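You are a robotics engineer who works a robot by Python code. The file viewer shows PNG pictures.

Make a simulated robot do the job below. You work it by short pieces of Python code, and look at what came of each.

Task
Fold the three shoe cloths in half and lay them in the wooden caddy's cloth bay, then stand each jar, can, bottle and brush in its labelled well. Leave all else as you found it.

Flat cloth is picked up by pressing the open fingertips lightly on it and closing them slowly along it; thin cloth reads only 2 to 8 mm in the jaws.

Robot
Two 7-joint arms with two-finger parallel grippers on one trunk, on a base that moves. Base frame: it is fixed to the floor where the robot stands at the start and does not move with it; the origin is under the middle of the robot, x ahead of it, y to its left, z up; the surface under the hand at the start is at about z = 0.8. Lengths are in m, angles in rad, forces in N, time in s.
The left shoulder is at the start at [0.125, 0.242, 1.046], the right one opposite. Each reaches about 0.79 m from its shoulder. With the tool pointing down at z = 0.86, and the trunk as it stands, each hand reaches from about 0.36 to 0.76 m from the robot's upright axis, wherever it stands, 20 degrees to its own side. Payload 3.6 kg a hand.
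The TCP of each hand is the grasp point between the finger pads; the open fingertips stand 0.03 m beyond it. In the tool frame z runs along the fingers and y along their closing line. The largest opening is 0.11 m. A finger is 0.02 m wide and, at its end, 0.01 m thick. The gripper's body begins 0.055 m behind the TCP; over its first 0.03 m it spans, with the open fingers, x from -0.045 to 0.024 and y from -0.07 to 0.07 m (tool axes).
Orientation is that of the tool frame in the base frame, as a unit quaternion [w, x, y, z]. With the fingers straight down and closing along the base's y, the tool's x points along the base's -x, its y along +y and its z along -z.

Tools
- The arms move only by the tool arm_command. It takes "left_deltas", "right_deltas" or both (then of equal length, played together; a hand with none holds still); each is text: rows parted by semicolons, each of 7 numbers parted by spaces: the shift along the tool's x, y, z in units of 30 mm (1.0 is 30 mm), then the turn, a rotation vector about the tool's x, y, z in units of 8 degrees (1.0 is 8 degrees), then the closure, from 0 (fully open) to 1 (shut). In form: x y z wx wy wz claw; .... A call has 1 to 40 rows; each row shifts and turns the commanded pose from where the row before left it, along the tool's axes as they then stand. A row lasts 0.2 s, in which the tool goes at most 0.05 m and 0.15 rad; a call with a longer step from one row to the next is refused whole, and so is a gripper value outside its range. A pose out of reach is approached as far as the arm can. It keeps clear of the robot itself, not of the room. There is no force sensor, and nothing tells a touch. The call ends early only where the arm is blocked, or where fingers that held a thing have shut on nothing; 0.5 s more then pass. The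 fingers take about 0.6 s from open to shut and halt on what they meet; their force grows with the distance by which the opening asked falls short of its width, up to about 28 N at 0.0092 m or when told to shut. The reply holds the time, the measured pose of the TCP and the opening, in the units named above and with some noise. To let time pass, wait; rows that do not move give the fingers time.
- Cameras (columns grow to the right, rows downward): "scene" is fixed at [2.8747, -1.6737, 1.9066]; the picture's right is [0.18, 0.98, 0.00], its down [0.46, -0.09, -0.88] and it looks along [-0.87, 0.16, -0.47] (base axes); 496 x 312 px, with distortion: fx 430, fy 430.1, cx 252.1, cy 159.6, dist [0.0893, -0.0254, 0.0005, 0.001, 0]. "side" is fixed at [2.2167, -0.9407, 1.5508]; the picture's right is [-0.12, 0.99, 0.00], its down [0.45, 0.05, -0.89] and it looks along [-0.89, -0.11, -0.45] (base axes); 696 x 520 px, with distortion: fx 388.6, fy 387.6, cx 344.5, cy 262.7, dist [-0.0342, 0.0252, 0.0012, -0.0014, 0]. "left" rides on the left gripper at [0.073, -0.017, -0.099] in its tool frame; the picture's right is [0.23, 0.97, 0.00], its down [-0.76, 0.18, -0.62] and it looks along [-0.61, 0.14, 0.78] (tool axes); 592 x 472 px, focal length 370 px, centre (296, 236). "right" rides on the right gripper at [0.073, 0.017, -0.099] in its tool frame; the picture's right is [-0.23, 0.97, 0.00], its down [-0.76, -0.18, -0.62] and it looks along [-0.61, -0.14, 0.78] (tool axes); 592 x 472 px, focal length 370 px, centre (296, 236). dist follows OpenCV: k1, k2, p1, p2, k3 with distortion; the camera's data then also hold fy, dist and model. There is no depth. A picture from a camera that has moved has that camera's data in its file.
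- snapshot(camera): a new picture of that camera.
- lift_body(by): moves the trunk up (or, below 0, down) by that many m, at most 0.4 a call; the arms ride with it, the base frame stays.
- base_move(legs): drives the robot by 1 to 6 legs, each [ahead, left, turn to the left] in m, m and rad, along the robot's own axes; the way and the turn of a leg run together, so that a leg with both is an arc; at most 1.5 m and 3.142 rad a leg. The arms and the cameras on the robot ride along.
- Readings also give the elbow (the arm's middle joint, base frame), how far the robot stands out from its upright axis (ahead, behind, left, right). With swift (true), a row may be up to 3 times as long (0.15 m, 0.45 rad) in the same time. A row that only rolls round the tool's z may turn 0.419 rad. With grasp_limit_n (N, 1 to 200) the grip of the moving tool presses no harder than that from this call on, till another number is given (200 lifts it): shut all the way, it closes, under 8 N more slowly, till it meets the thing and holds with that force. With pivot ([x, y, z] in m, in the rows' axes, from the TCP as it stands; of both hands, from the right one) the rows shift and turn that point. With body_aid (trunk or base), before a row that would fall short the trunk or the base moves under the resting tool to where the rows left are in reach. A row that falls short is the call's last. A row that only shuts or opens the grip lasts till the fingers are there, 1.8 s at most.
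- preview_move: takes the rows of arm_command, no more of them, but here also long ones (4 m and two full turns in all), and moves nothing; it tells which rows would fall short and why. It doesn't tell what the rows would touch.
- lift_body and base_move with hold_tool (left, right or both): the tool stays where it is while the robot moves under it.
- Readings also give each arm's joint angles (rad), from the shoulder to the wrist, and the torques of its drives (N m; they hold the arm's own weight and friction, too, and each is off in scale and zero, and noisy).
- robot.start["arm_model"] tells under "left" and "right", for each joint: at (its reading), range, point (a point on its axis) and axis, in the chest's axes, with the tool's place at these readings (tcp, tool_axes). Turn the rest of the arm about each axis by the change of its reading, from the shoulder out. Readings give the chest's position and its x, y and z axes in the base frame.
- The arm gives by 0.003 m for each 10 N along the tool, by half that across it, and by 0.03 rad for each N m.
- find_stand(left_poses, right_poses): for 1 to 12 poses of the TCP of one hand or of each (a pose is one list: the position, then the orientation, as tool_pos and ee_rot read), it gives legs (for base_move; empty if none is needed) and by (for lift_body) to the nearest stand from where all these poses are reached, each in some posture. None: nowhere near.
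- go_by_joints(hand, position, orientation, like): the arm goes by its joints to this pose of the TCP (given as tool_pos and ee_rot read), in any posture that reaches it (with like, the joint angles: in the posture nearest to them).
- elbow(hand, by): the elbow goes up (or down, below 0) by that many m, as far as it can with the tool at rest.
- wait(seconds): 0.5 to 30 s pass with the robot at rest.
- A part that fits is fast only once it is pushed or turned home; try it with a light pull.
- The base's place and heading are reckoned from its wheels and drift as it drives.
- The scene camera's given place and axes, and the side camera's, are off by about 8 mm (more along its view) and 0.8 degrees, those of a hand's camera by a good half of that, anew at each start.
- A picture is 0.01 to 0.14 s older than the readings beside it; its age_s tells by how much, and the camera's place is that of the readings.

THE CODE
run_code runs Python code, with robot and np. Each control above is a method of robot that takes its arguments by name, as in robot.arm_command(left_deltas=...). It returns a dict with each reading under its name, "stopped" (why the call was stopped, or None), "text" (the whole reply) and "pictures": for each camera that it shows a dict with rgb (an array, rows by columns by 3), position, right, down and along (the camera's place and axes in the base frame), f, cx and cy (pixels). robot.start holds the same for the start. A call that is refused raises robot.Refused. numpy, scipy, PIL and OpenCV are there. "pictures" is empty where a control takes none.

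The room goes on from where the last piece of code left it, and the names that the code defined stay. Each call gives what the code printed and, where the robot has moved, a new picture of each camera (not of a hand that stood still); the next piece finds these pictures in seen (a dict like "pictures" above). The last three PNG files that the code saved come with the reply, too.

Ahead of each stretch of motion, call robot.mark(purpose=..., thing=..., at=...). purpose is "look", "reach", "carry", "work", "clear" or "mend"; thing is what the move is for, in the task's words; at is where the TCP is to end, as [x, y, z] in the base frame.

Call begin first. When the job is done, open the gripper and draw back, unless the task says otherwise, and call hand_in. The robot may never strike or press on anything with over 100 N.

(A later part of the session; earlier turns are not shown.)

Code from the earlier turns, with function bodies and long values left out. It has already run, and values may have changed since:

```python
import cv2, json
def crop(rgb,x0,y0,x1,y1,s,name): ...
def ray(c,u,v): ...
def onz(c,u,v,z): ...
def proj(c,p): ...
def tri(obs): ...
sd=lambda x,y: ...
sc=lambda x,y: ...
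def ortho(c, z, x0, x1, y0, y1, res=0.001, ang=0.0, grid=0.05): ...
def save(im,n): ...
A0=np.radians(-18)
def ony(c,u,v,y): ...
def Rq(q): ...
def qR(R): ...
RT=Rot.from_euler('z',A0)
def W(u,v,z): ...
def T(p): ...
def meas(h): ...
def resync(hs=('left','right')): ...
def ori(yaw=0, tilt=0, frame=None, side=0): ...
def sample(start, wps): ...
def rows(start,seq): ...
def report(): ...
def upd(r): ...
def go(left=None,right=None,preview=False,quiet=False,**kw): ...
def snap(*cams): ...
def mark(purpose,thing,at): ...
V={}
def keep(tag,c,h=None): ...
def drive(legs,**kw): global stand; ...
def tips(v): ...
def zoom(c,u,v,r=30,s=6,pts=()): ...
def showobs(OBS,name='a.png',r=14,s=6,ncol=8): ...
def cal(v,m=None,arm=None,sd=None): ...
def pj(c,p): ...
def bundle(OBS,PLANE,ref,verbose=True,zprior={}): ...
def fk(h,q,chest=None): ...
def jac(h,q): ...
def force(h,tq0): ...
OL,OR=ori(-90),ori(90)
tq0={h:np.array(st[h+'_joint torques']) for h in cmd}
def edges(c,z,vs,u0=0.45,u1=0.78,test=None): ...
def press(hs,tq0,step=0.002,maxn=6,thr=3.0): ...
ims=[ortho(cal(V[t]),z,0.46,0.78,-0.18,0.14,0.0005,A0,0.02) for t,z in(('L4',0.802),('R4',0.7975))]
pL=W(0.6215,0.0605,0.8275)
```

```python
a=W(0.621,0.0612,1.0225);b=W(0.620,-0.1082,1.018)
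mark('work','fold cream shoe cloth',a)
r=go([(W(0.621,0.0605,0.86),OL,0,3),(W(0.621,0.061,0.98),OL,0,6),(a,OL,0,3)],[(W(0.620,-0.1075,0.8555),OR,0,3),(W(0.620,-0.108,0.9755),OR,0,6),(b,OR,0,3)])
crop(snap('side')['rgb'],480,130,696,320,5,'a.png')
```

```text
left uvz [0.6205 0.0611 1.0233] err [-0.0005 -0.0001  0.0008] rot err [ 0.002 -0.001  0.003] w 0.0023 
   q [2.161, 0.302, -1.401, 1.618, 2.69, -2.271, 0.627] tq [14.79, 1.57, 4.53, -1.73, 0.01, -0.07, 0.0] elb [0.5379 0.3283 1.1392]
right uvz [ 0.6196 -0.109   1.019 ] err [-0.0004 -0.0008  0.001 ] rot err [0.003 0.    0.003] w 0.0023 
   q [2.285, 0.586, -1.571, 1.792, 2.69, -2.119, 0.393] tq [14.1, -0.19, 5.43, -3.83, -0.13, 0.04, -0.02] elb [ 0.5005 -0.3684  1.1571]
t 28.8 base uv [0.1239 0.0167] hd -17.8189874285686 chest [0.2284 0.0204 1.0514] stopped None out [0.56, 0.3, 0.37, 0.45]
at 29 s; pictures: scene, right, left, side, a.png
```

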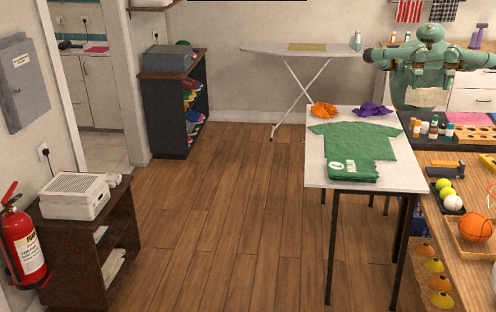

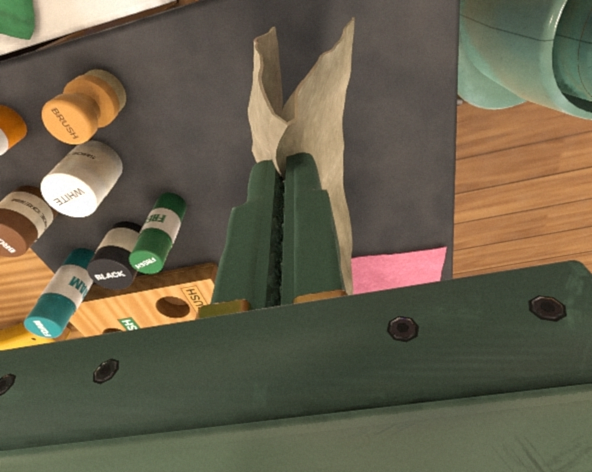

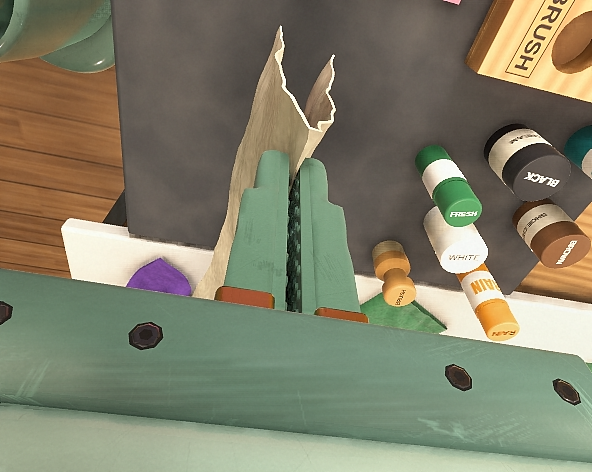

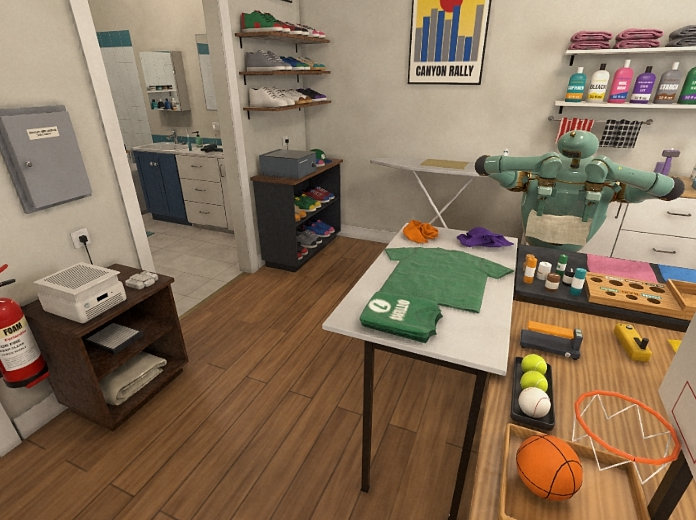

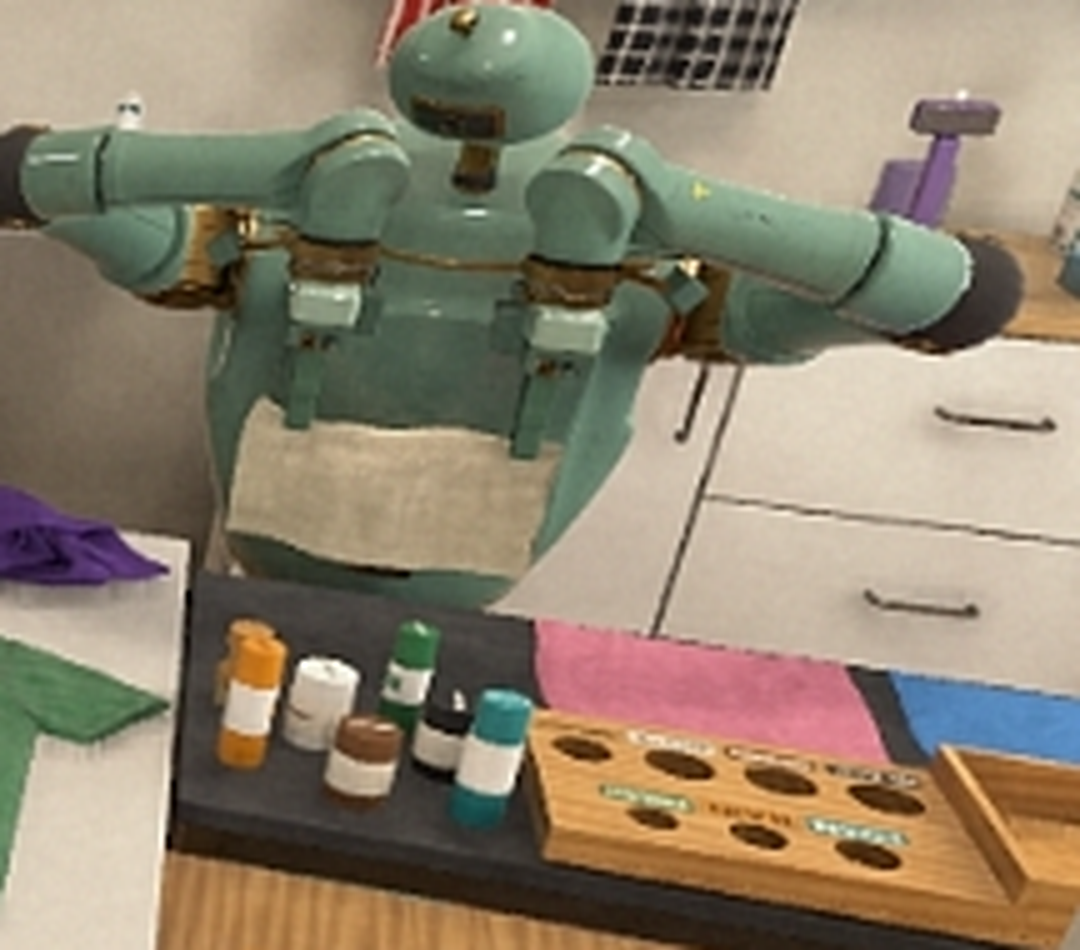

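```python
keep('L5',seen['left']);keep('R5',seen['right'])
mark('carry','cream shoe cloth',W(0.81,0.585,0.85))
r=drive([[0.055,0.41,0.0]])
```

```text
left uvz [0.674  0.4645 1.0233] err [0. 0. 0.] rot err [0. 0. 0.] w 0.0023 
   q [2.161, 0.302, -1.401, 1.62, 2.69, -2.271, 0.627] tq [14.08, 1.55, 4.38, -1.51, -0.03, -0.01, -0.02] elb [0.5902 0.7311 1.1388]
right uvz [0.6737 0.2946 1.0189] err [0. 0. 0.] rot err [0. 0. 0.] w 0.0023 
   q [2.286, 0.581, -1.574, 1.791, 2.69, -2.121, 0.396] tq [15.17, -0.54, 5.17, -4.4, -0.01, -0.13, 0.04] elb [0.5553 0.0352 1.158 ]
t 31.7 base uv [0.1799 0.4196] hd -17.647100090029355 chest [0.2819 0.4224 1.0517] stopped None out [0.56, 0.32, 0.37, 0.45]
at 32 s; pictures: scene, right, left, side
```

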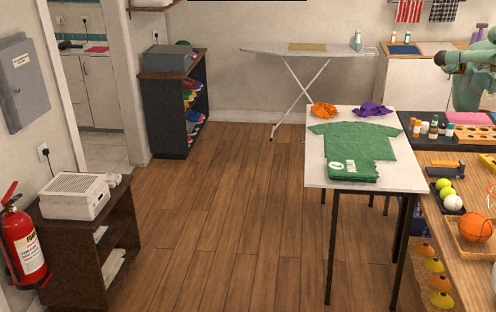

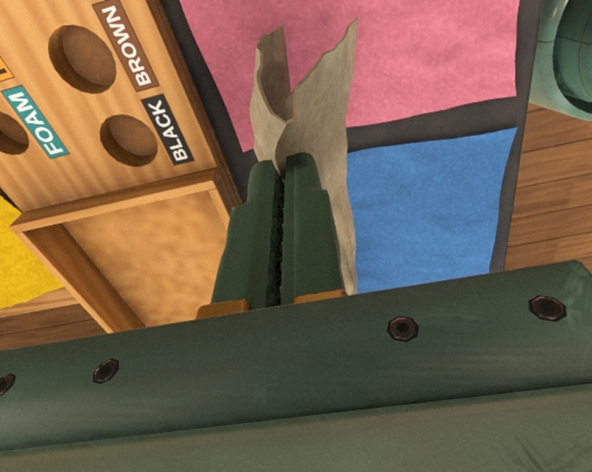

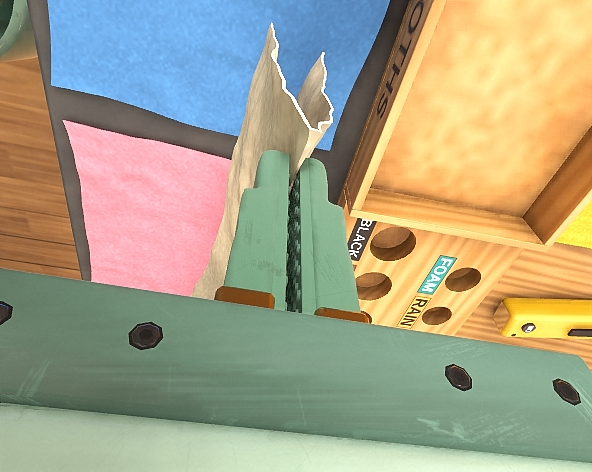

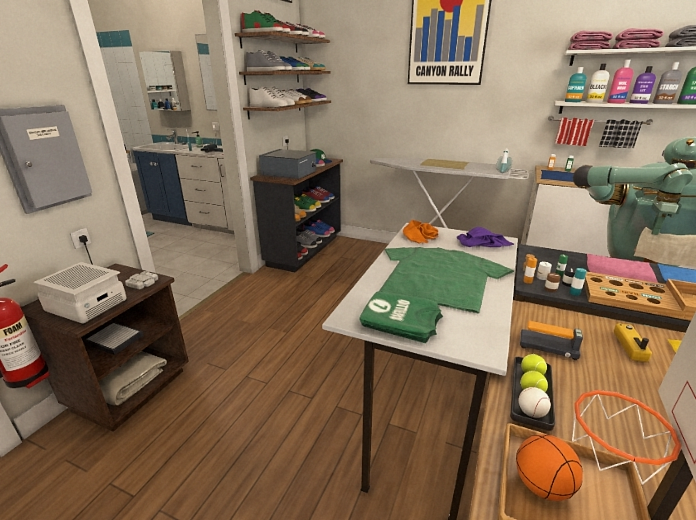

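```python
keep('L6',seen['left']);keep('R6',seen['right'])
for n,o in dict(bayNRtop_in=[('L6',361,186),('R6',214,180)],bayFRtop_in=[('L6',546,243),('R6',25,229)],bayFRtop_out=[('L6',549,247),('R6',12,224)],bayFRfloor=[('L6',523,218)],pinkNL=[('L6',63,120),('R6',516,96)],blueNR=[('L6',52,85),('R6',517,127)],black=[('L6',392,242),('R6',129,140)]).items():
    if len(o)>1:
        p,e=tri([(cal(V[t]),u,v) for t,u,v in o]);print(n,T(p),np.round(e,4))
    else: print(n,[T(onz(cal(V[o[0][0]]),o[0][1],o[0][2],z)) for z in(0.8,0.81,0.82)])
save(np.hstack([ortho(cal(V[t]),0.855,0.6,1.02,0.2,0.7,0.0007,A0) for t in('L6','R6')]),'a.png')
save(np.hstack([ortho(cal(V[t]),0.80,0.45,1.02,0.1,0.7,0.0008,A0) for t in('L6','R6')]),'b.png')
```

```text
bayNRtop_in [0.7631 0.3737 0.822 ] [0.0012 0.0012]
bayFRtop_in [0.9437 0.3706 0.8483] [0.0018 0.0018]
bayFRtop_out [0.9543 0.3645 0.8449] [0.0013 0.0013]
bayFRfloor [array([0.9511, 0.365 , 0.8   ]), array([0.9419, 0.3703, 0.81  ]), array([0.9328, 0.3756, 0.82  ])]
pinkNL [0.4946 0.3658 0.8017] [0.0024 0.0024]
blueNR [0.4897 0.3949 0.8011] [0.0023 0.0023]
black [0.8161 0.3198 0.8261] [0.0015 0.0015]
at 32 s; pictures: a.png, b.png
```

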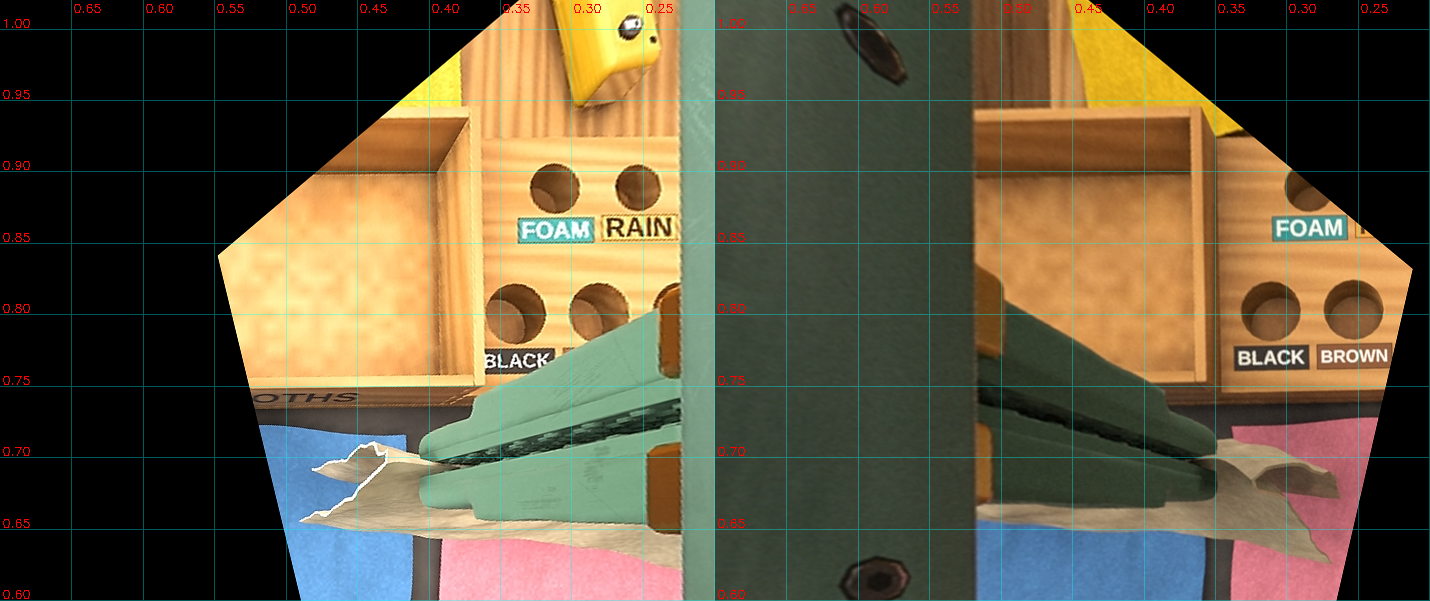

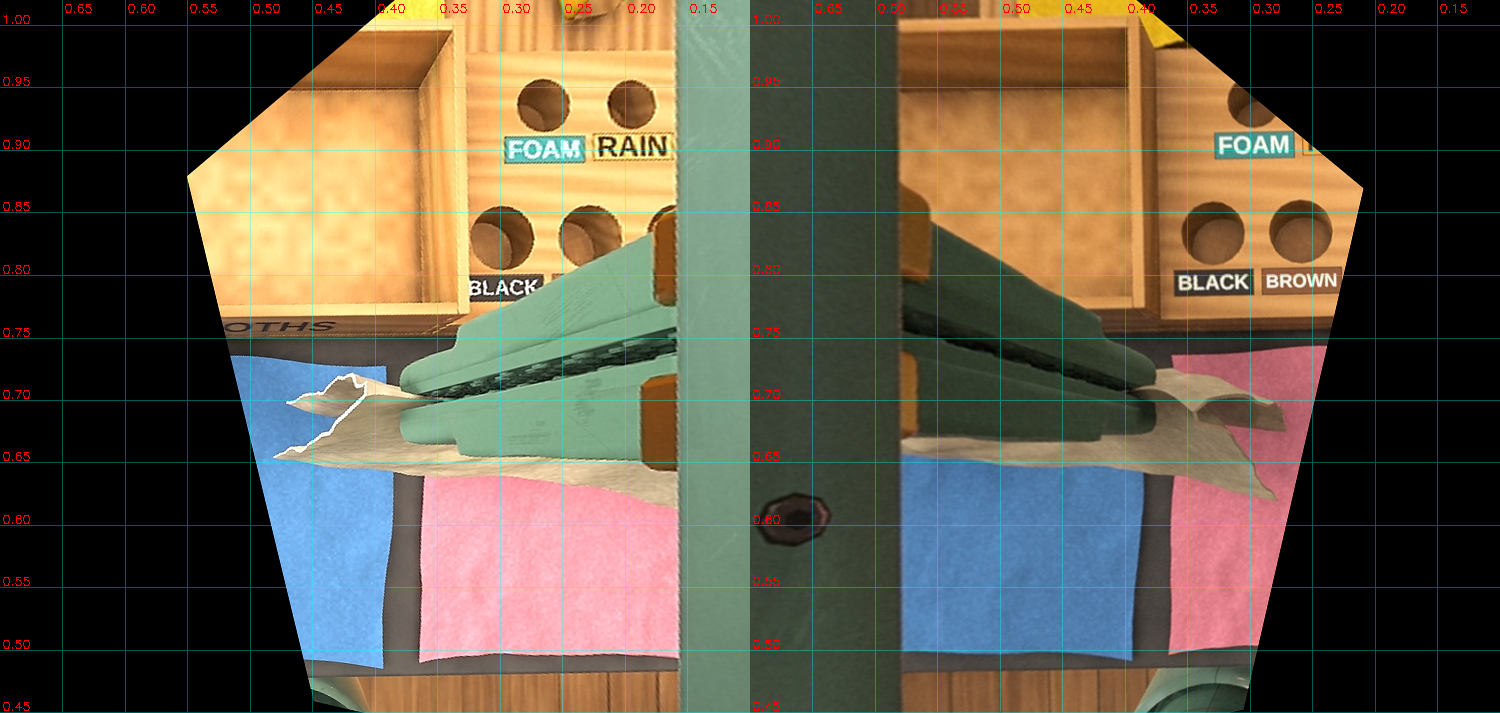

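```python
HALF=0.0847
def both(u,v,z,tilt,w,n,du=0.0,half=None,yaw=0.0):
    # fingertip line at (u,v,z); returns one waypoint for each hand
    half=HALF if half is None else half
    out=[]
    for s,y,dz in((1,-90,0.002),(-1,90,-0.002)):
        R=ori(y,tilt);out.append((W(u+s*du,v+s*half,z+dz)-R.apply([0,0,0.03]),R,w,n))
    return out
def go2(wps,**kw): return go([w[0] for w in wps],[w[1] for w in wps],**kw)
vb=0.503
path=[both(0.80,0.47,0.99,20,0,6),both(0.91,vb,0.968,38,0,7)]
lay=[both(0.92,vb,0.922,38,0,3),both(0.90,vb,0.903,37,0,2),both(0.87,vb,0.888,35,0,2),both(0.84,vb,0.862,31,0,2),both(0.82,vb,0.838,27,0,2),both(0.808,vb,0.822,25,0,2)]
pv=go2(path+lay,preview=True)
if 'every row is in reach' in pv['text']:
    r=go2(path)
```

```text
left rows 26 max step [0.029 0.058]
right rows 26 max step [0.029 0.058]
every row is in reach
left uvz [0.8919 0.5869 0.9934] err [ 0.0003 -0.0008 -0.0002] rot err [-0.    -0.002  0.002] w 0.0023 
   q [1.723, 0.429, -1.007, 1.431, 1.468, -1.936, -0.166] tq [16.84, 0.85, 4.24, 2.3, -0.49, 0.11, -0.01] elb [0.5909 0.7735 1.0189]
right uvz [0.8911 0.4187 0.9895] err [-0.0004  0.0004 -0.0001] rot err [-0.002  0.002 -0.   ] w 0.0023 
   q [2.009, 0.089, -1.475, 1.138, 1.583, -1.681, 0.01] tq [19.05, 1.06, 5.1, -1.01, -0.77, -0.07, 0.04] elb [0.611  0.1837 1.0931]
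t 35.6 base uv [0.1799 0.4196] hd -17.647100090029355 chest [0.2816 0.4223 1.0518] stopped None out [0.75, 0.32, 0.43, 0.31]
at 36 s; pictures: scene, right, left, side
```

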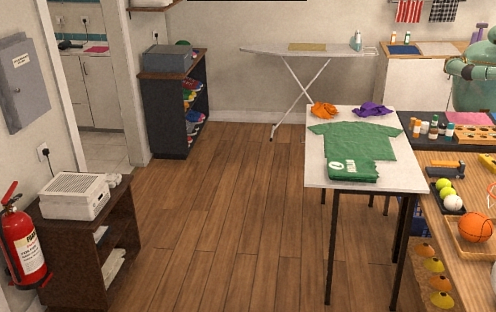

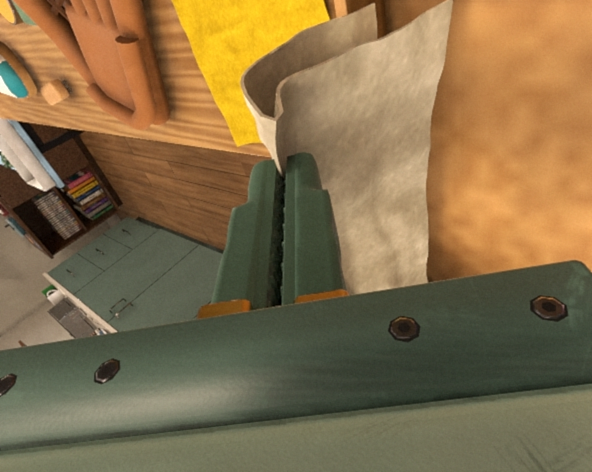

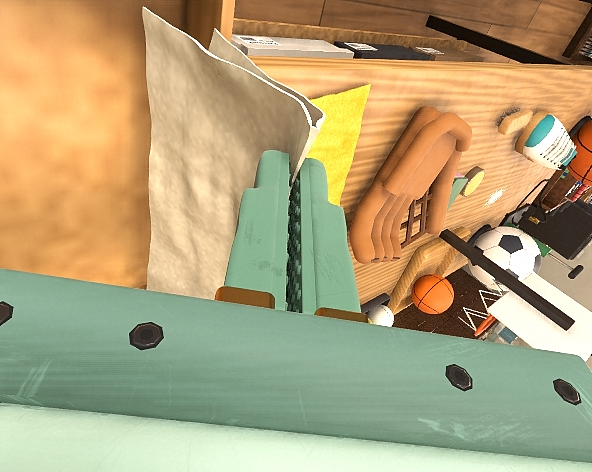

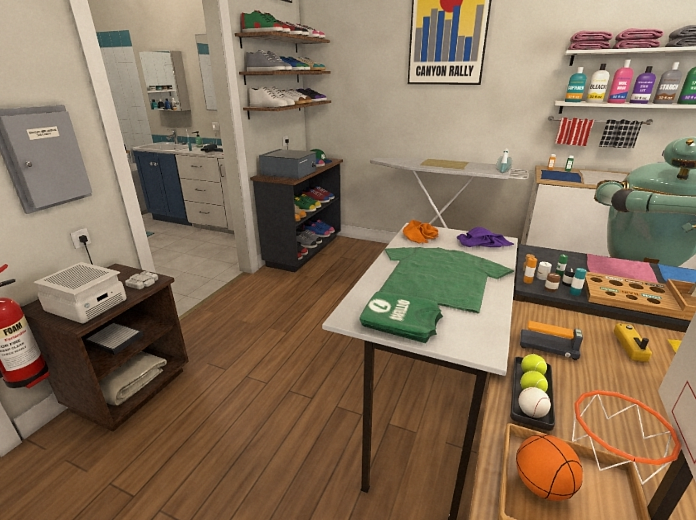

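```python
keep('L7',seen['left']);keep('R7',seen['right'])
save(np.hstack([ortho(cal(V[t]),0.848,0.7,1.05,0.3,0.72,0.0006,A0,0.02) for t in('L7','R7')]),'a.png')
for t,pts in(('L7',[(143,6),(215,28),(150,150),(148,290)]),('R7',[(452,0),(375,3),(430,140),(428,280)])):
    print(t,T(cal(V[t])['position']))
    for p in pts: print(p,[T(onz(cal(V[t]),*p,z)).round(3) for z in(0.865,0.875,0.885)])
```

```text
L7 [0.8218 0.6567 1.0597]
(143, 6) [array([0.896, 0.617, 0.865]), array([0.892, 0.619, 0.875]), array([0.888, 0.621, 0.885])]
(215, 28) [array([0.933, 0.611, 0.865]), array([0.927, 0.613, 0.875]), array([0.922, 0.615, 0.885])]
(150, 150) [array([0.898, 0.543, 0.865]), array([0.894, 0.549, 0.875]), array([0.89 , 0.555, 0.885])]
(148, 290) [array([0.895, 0.422, 0.865]), array([0.892, 0.434, 0.875]), array([0.888, 0.446, 0.885])]
R7 [0.8163 0.347  1.0532]
(452, 0) [array([0.884, 0.383, 0.865]), array([0.881, 0.381, 0.875]), array([0.877, 0.38 , 0.885])]
(375, 3) [array([0.922, 0.38 , 0.865]), array([0.916, 0.379, 0.875]), array([0.91 , 0.377, 0.885])]
(430, 140) [array([0.895, 0.451, 0.865]), array([0.89 , 0.446, 0.875]), array([0.886, 0.44 , 0.885])]
(428, 280) [array([0.897, 0.568, 0.865]), array([0.892, 0.556, 0.875]), array([0.888, 0.544, 0.885])]
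at 36 s; pictures: a.png
```

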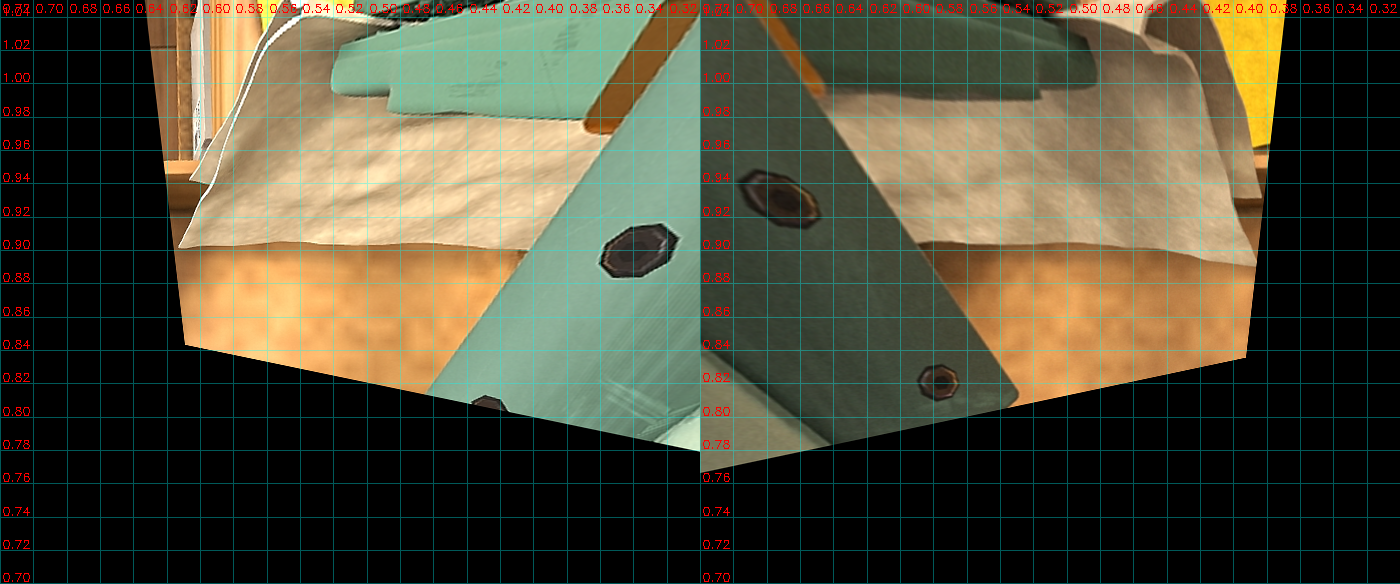

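```python
def vert(c,u,v0,v1,z0,z1,res=0.0002):
    vs=np.arange(v1,v0,-res);zs=np.arange(z1,z0,-res);Z,Vv=np.meshgrid(zs,vs,indexing='ij')
    pp=pj(c,RT.apply(np.stack([np.full(Z.size,u),Vv.ravel(),Z.ravel()],1))).astype(np.float32)
    im=cv2.remap(np.ascontiguousarray(c['rgb']),pp[:,0].reshape(Z.shape).copy(),pp[:,1].reshape(Z.shape).copy(),cv2.INTER_CUBIC)
    for v in np.arange(np.ceil(v0*100),v1*100)/100:
        x=int((v1-v)/res);cv2.line(im,(x,0),(x,10),(0,255,255),1);cv2.putText(im,'%.2f'%v,(x-14,24),0,0.4,(0,255,255),1)
    for z in np.arange(np.ceil(z0*100),z1*100)/100:
        y=int((z1-z)/res);cv2.line(im,(0,y),(10,y),(0,255,255),1);cv2.putText(im,'%.2f'%z,(12,y+4),0,0.4,(0,255,255),1)
    return im
save(vert(cal(V['L6']),0.752,0.34,0.58,0.78,0.87),'a.png')
crop(V['L6']['c']['rgb'],320,0,592,280,4,'b.png')
```

```text
at 36 s; pictures: a.png, b.png
```

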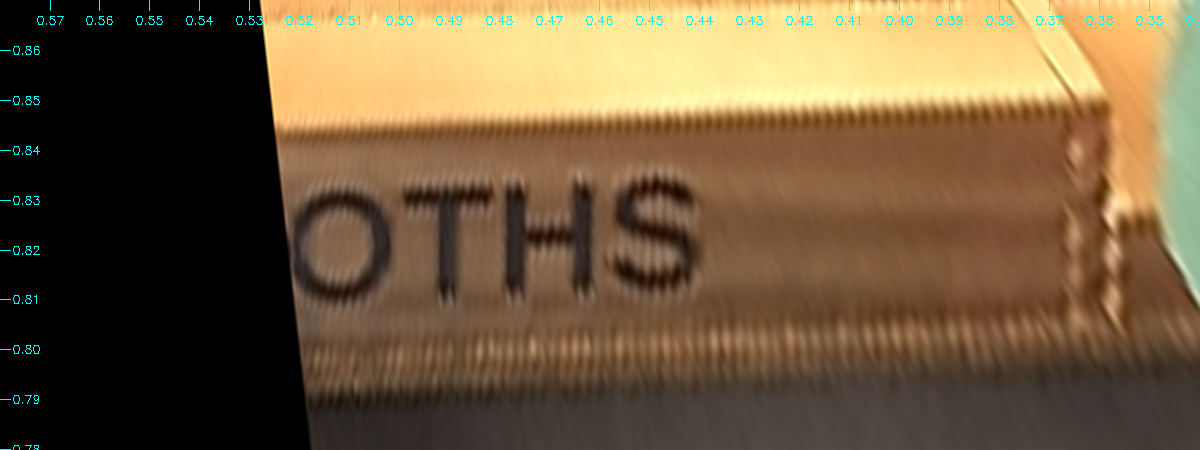

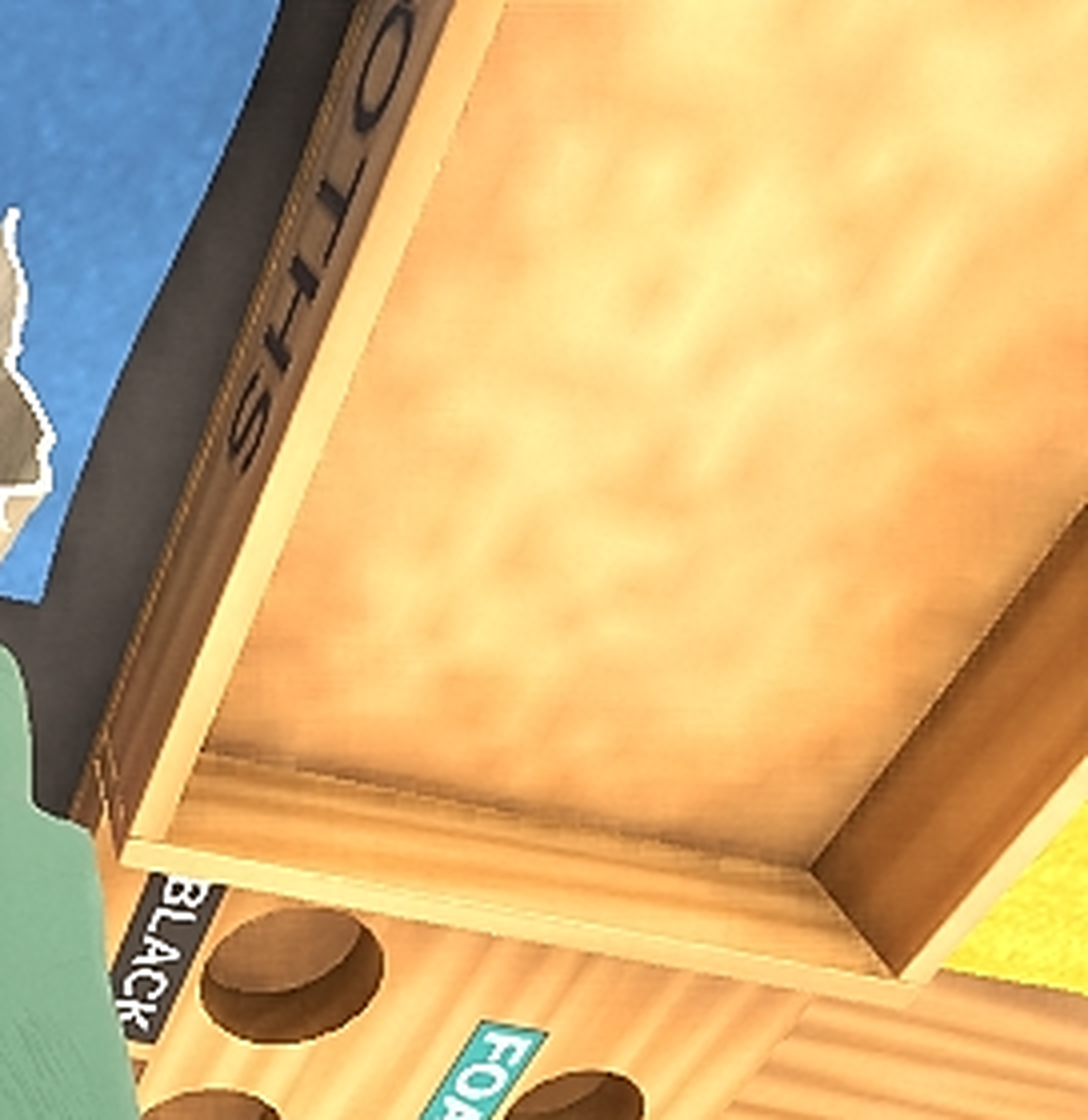

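```python
vb=0.505
r=go2([both(0.916,vb,0.94,38,0,2),both(0.925,vb,0.912,38,0,2),both(0.905,vb,0.898,37,0,2),both(0.87,vb,0.882,35,0,3),both(0.845,vb,0.862,31,0,2)])
```

```text
left uvz [0.8289 0.5891 0.8894] err [-0.0006 -0.0006 -0.0003] rot err [ 0.001 -0.001  0.002] w 0.0023 
   q [1.525, 0.559, -1.075, 1.709, 1.489, -1.957, 0.012] tq [15.88, 0.53, 4.52, 1.66, -0.31, -0.17, -0.04] elb [0.5645 0.8091 0.9649]
right uvz [0.8285 0.4205 0.8861] err [-0.001   0.0002  0.0004] rot err [-0.001 -0.002 -0.   ] w 0.0023 
   q [1.864, 0.18, -1.553, 1.433, 1.567, -1.714, 0.244] tq [18.11, -0.15, 5.83, -1.24, -0.64, -0.12, -0.04] elb [0.6142 0.1553 1.0449]
t 40.0 base uv [0.1799 0.4196] hd -17.647100090029355 chest [0.2817 0.4223 1.0517] stopped None out [0.68, 0.32, 0.46, 0.33]
at 40 s; pictures: scene, right, left, side
```

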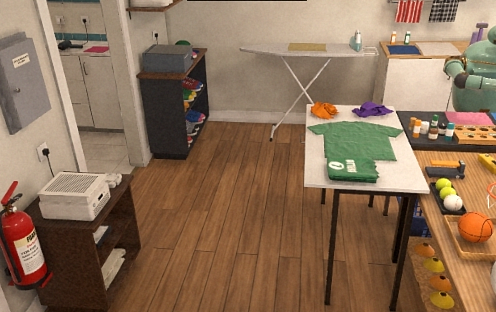

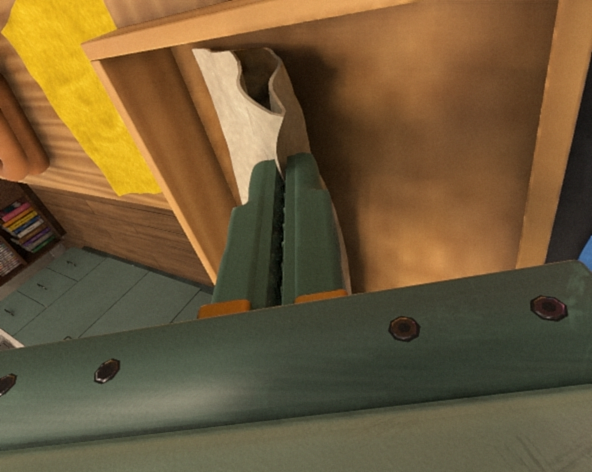

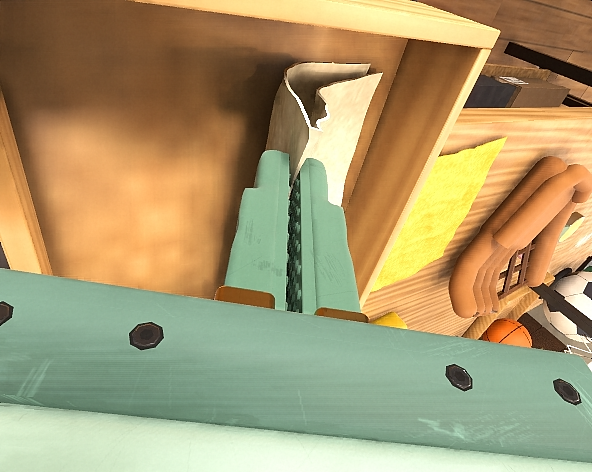

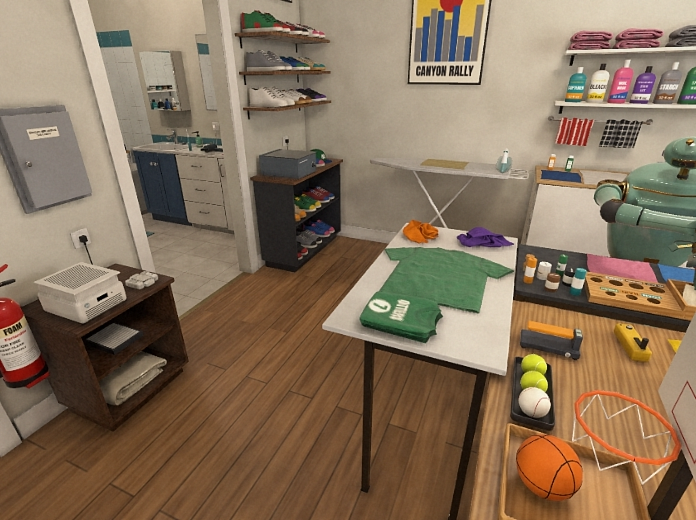

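```python
keep('L8',seen['left']);keep('R8',seen['right'])
save(np.vstack([np.hstack([ortho(cal(V[t]),z,0.72,1.0,0.32,0.69,0.0006,A0,0.02) for t in('L8','R8')]) for z in(0.809,0.848)]),'a.png')
```

```text
at 40 s; pictures: a.png
```

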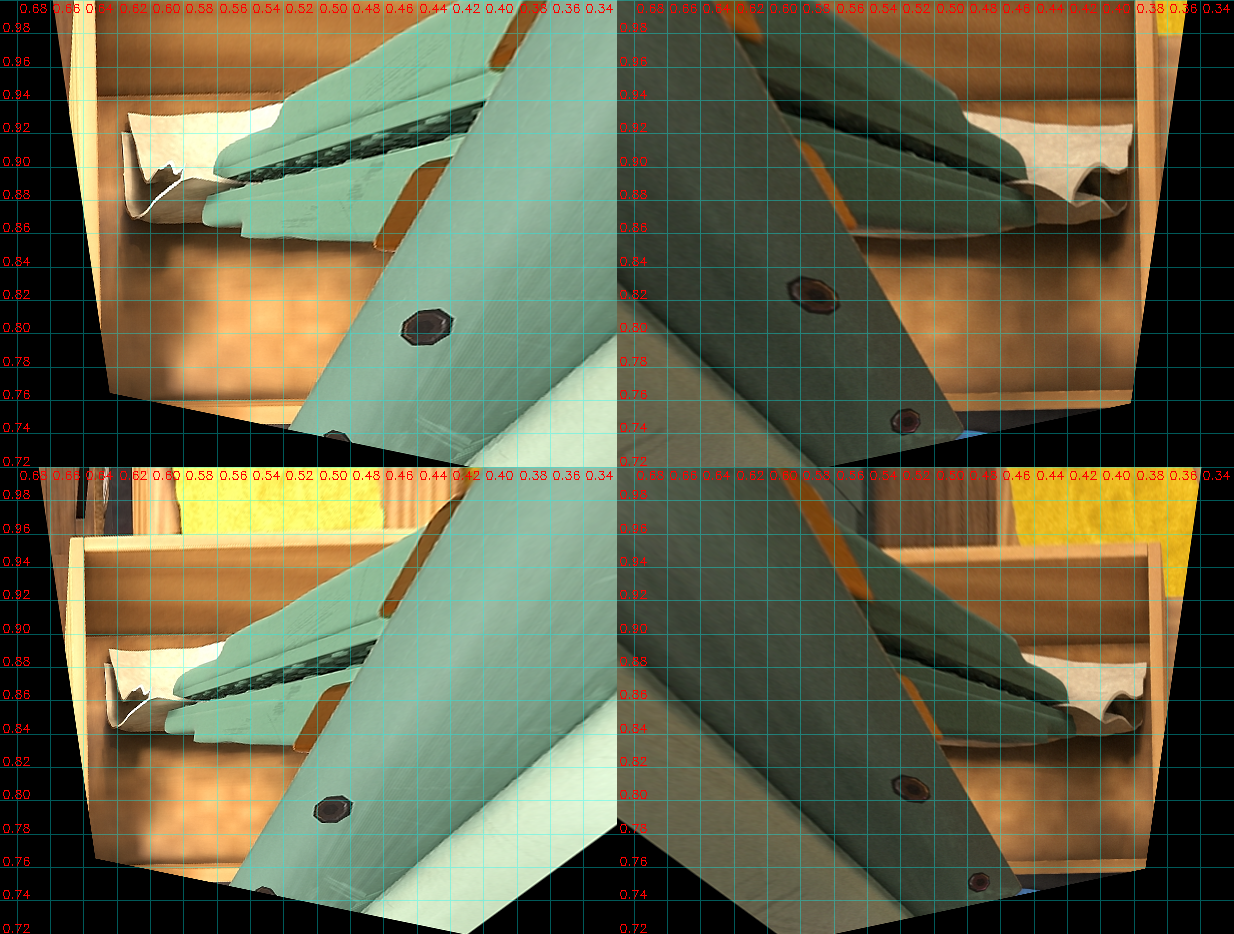

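```python
vb=0.506
r=go2([both(0.822,vb,0.837,28,0,2),both(0.809,vb,0.820,26,0,3)],quiet=True);report()
a1,a2=snap('left','right');save(np.hstack([a1['rgb'],a2['rgb']]),'a.png')
mark('clear','cream shoe cloth',W(0.78,0.59,0.95))
r=go2([both(0.816,vb,0.823,26,0.02,2),both(0.817,vb,0.825,26,0.022,1),both(0.803,vb,0.86,24,0.022,3),both(0.785,vb,0.93,15,0.04,3)])
```

```text
left uvz [0.796  0.5899 0.8491] err [ 0.0001 -0.0008  0.0001] rot err [-0.004 -0.002 -0.   ] w 0.0023 
   q [1.459, 0.604, -1.11, 1.794, 1.532, -1.965, 0.077] tq [14.37, 1.64, 4.46, 2.45, -0.37, -0.02, -0.01] elb [0.552 0.822 0.95 ]
right uvz [0.7948 0.4215 0.8447] err [-0.001   0.0002 -0.0003] rot err [0.004 0.003 0.   ] w 0.0023 
   q [1.808, 0.201, -1.587, 1.518, 1.597, -1.721, 0.319] tq [16.98, 0.27, 6.01, -0.28, -0.5, 0.01, -0.05] elb [0.6129 0.1488 1.0269]
t 41.4 base uv [0.1799 0.4196] hd -17.647100090029355 chest [0.2818 0.4223 1.0517] stopped None out [0.65, 0.32, 0.47, 0.33]
left uvz [0.7769 0.5901 0.9612] err [-0.0003 -0.0006  0.0002] rot err [-0.005 -0.002 -0.002] w 0.0403 
   q [1.806, 0.578, -1.166, 1.676, 2.142, -2.271, 0.257] tq [15.74, 0.55, 4.28, 0.77, -0.13, -0.2, 0.08] elb [0.5737 0.8142 1.041 ]
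right uvz [0.777  0.4211 0.9577] err [-0.0002 -0.0002  0.0007] rot err [-0.001  0.002  0.002] w 0.0403 
   q [2.04, 0.164, -1.503, 1.391, 2.119, -1.969, 0.3] tq [18.22, 0.55, 5.73, -2.48, -0.33, -0.15, -0.03] elb [0.6094 0.16   1.1019]
t 43.7 base uv [0.1799 0.4196] hd -17.647100090029355 chest [0.2817 0.4222 1.052 ] stopped None out [0.64, 0.32, 0.47, 0.32]
at 44 s; pictures: scene, right, left, side, a.png
```

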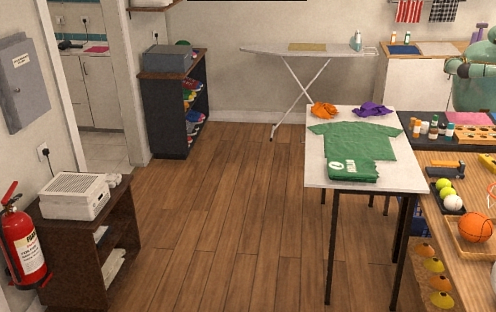

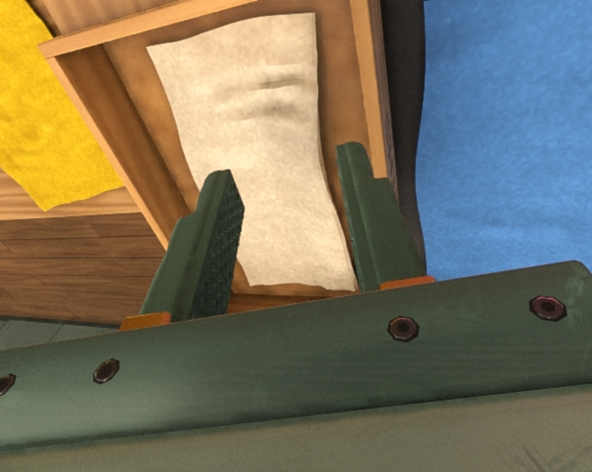

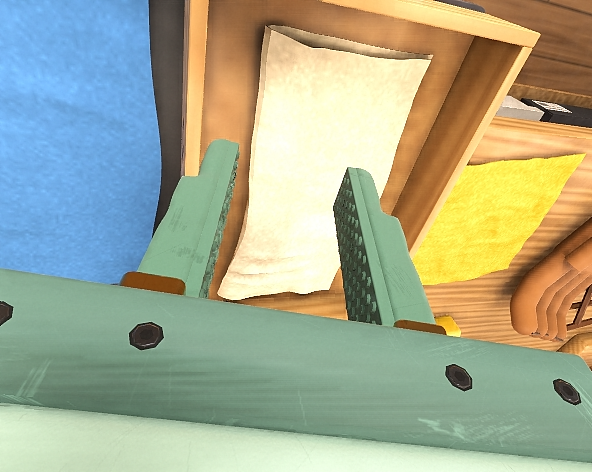

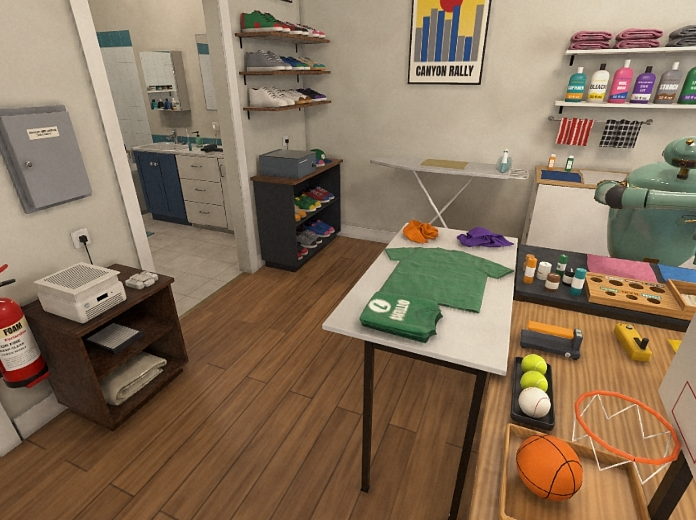

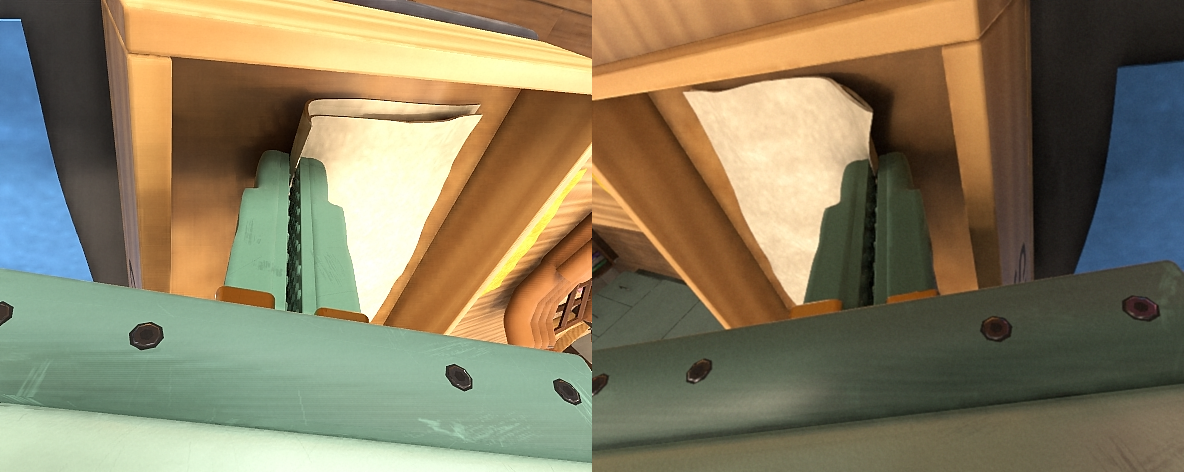

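```python
keep('L9',seen['left']);keep('R9',seen['right'])
save(np.hstack([ortho(cal(V[t]),0.812,0.72,1.0,0.32,0.69,0.0006,A0,0.02) for t in('L9','R9')]),'a.png')
save(np.hstack([ortho(cal(V[t]),z,0.46,0.78,0.1,0.68,0.0008,A0,0.02) for t,z in(('L6',0.802),('R6',0.798))]),'b.png')
for n,t,u,v,z in[('blueNR','L6',52,85,.802),('blueNR','R6',517,127,.798),('blueFR','L6',331,151,.802),('pinkNL','L6',63,120,.802),('pinkNL','R6',516,96,.798),('pinkFL','R6',242,152,.798)]:
    print(n,t,T(onz(cal(V[t]),u,v,z)))
```

```text
blueNR L6 [0.4876 0.3949 0.802 ]
blueNR R6 [0.4907 0.396  0.798 ]
blueFR L6 [0.7288 0.3922 0.802 ]
pinkNL L6 [0.492  0.3655 0.802 ]
pinkNL R6 [0.4954 0.3669 0.798 ]
pinkFL R6 [0.7373 0.3639 0.798 ]
at 44 s; pictures: a.png, b.png
```

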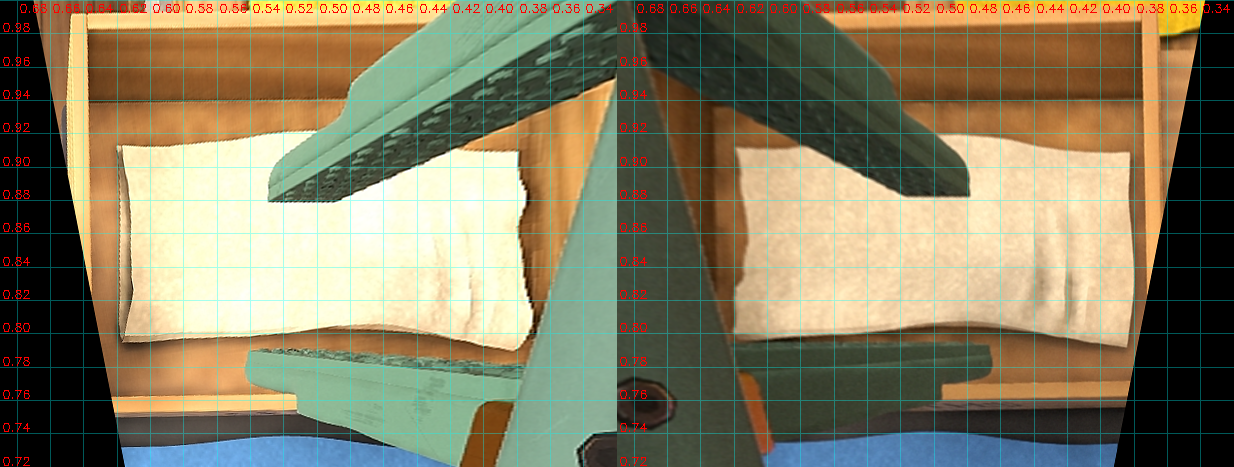

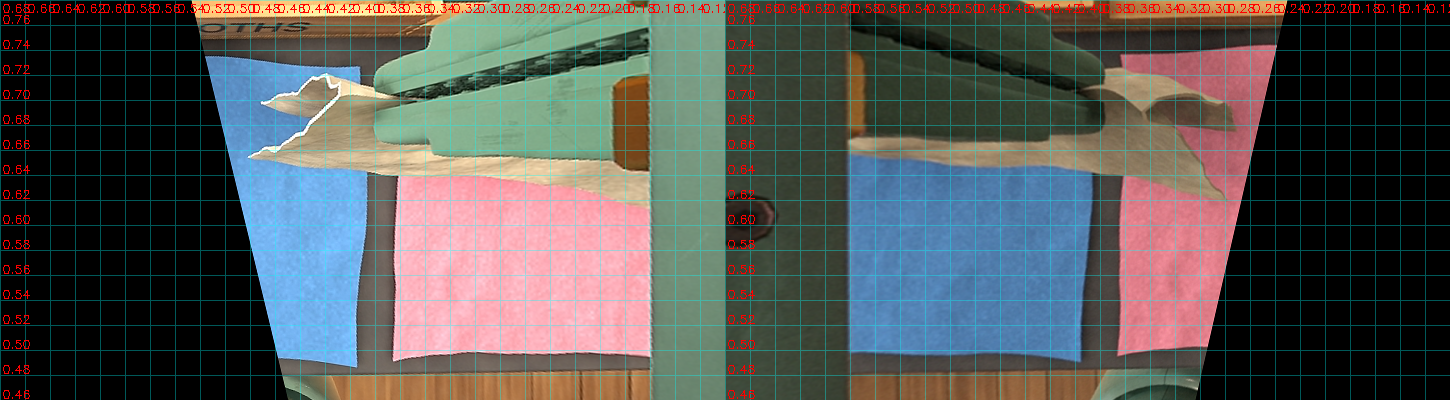

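```python
HALF=0.085
mark('reach','blue shoe cloth',W(0.61,0.599,0.83))
path=[both(0.68,0.512,0.915,5,0.048,3),both(0.610,0.514,0.86,0,0.048,4)]
pv=go2(path,preview=True)
r=go2(path)
keep('L10',snap('left'));keep('R10',snap('right'))
save(np.hstack([ortho(cal(V[t]),z,0.46,0.78,0.36,0.68,0.0005,A0,0.02) for t,z in(('L10',0.802),('R10',0.798))]),'a.png')
```

```text
left rows 7 max step [0.039 0.058]
right rows 7 max step [0.039 0.058]
every row is in reach
left uvz [0.6091 0.5983 0.8919] err [-0.0009 -0.0007 -0.0001] rot err [ 0.    -0.003 -0.002] w 0.0482 
   q [1.782, 0.813, -1.337, 2.225, 2.379, -2.166, 0.588] tq [11.53, -0.1, 3.87, -0.3, 0.05, 0.05, -0.01] elb [0.5326 0.8722 1.0318]
right uvz [0.6092 0.4287 0.8882] err [-0.0008 -0.0003  0.0002] rot err [-0.002 -0.003  0.003] w 0.0482 
   q [2.019, 0.23, -1.614, 1.906, 2.281, -1.834, 0.679] tq [14.07, 1.26, 5.44, -1.98, -0.18, 0.15, -0.05] elb [0.6085 0.14   1.0909]
t 45.5 base uv [0.1799 0.4196] hd -17.647100090029355 chest [0.2816 0.4225 1.0515] stopped None out [0.5, 0.32, 0.52, 0.34]
at 45 s; pictures: scene, right, left, side, a.png
```

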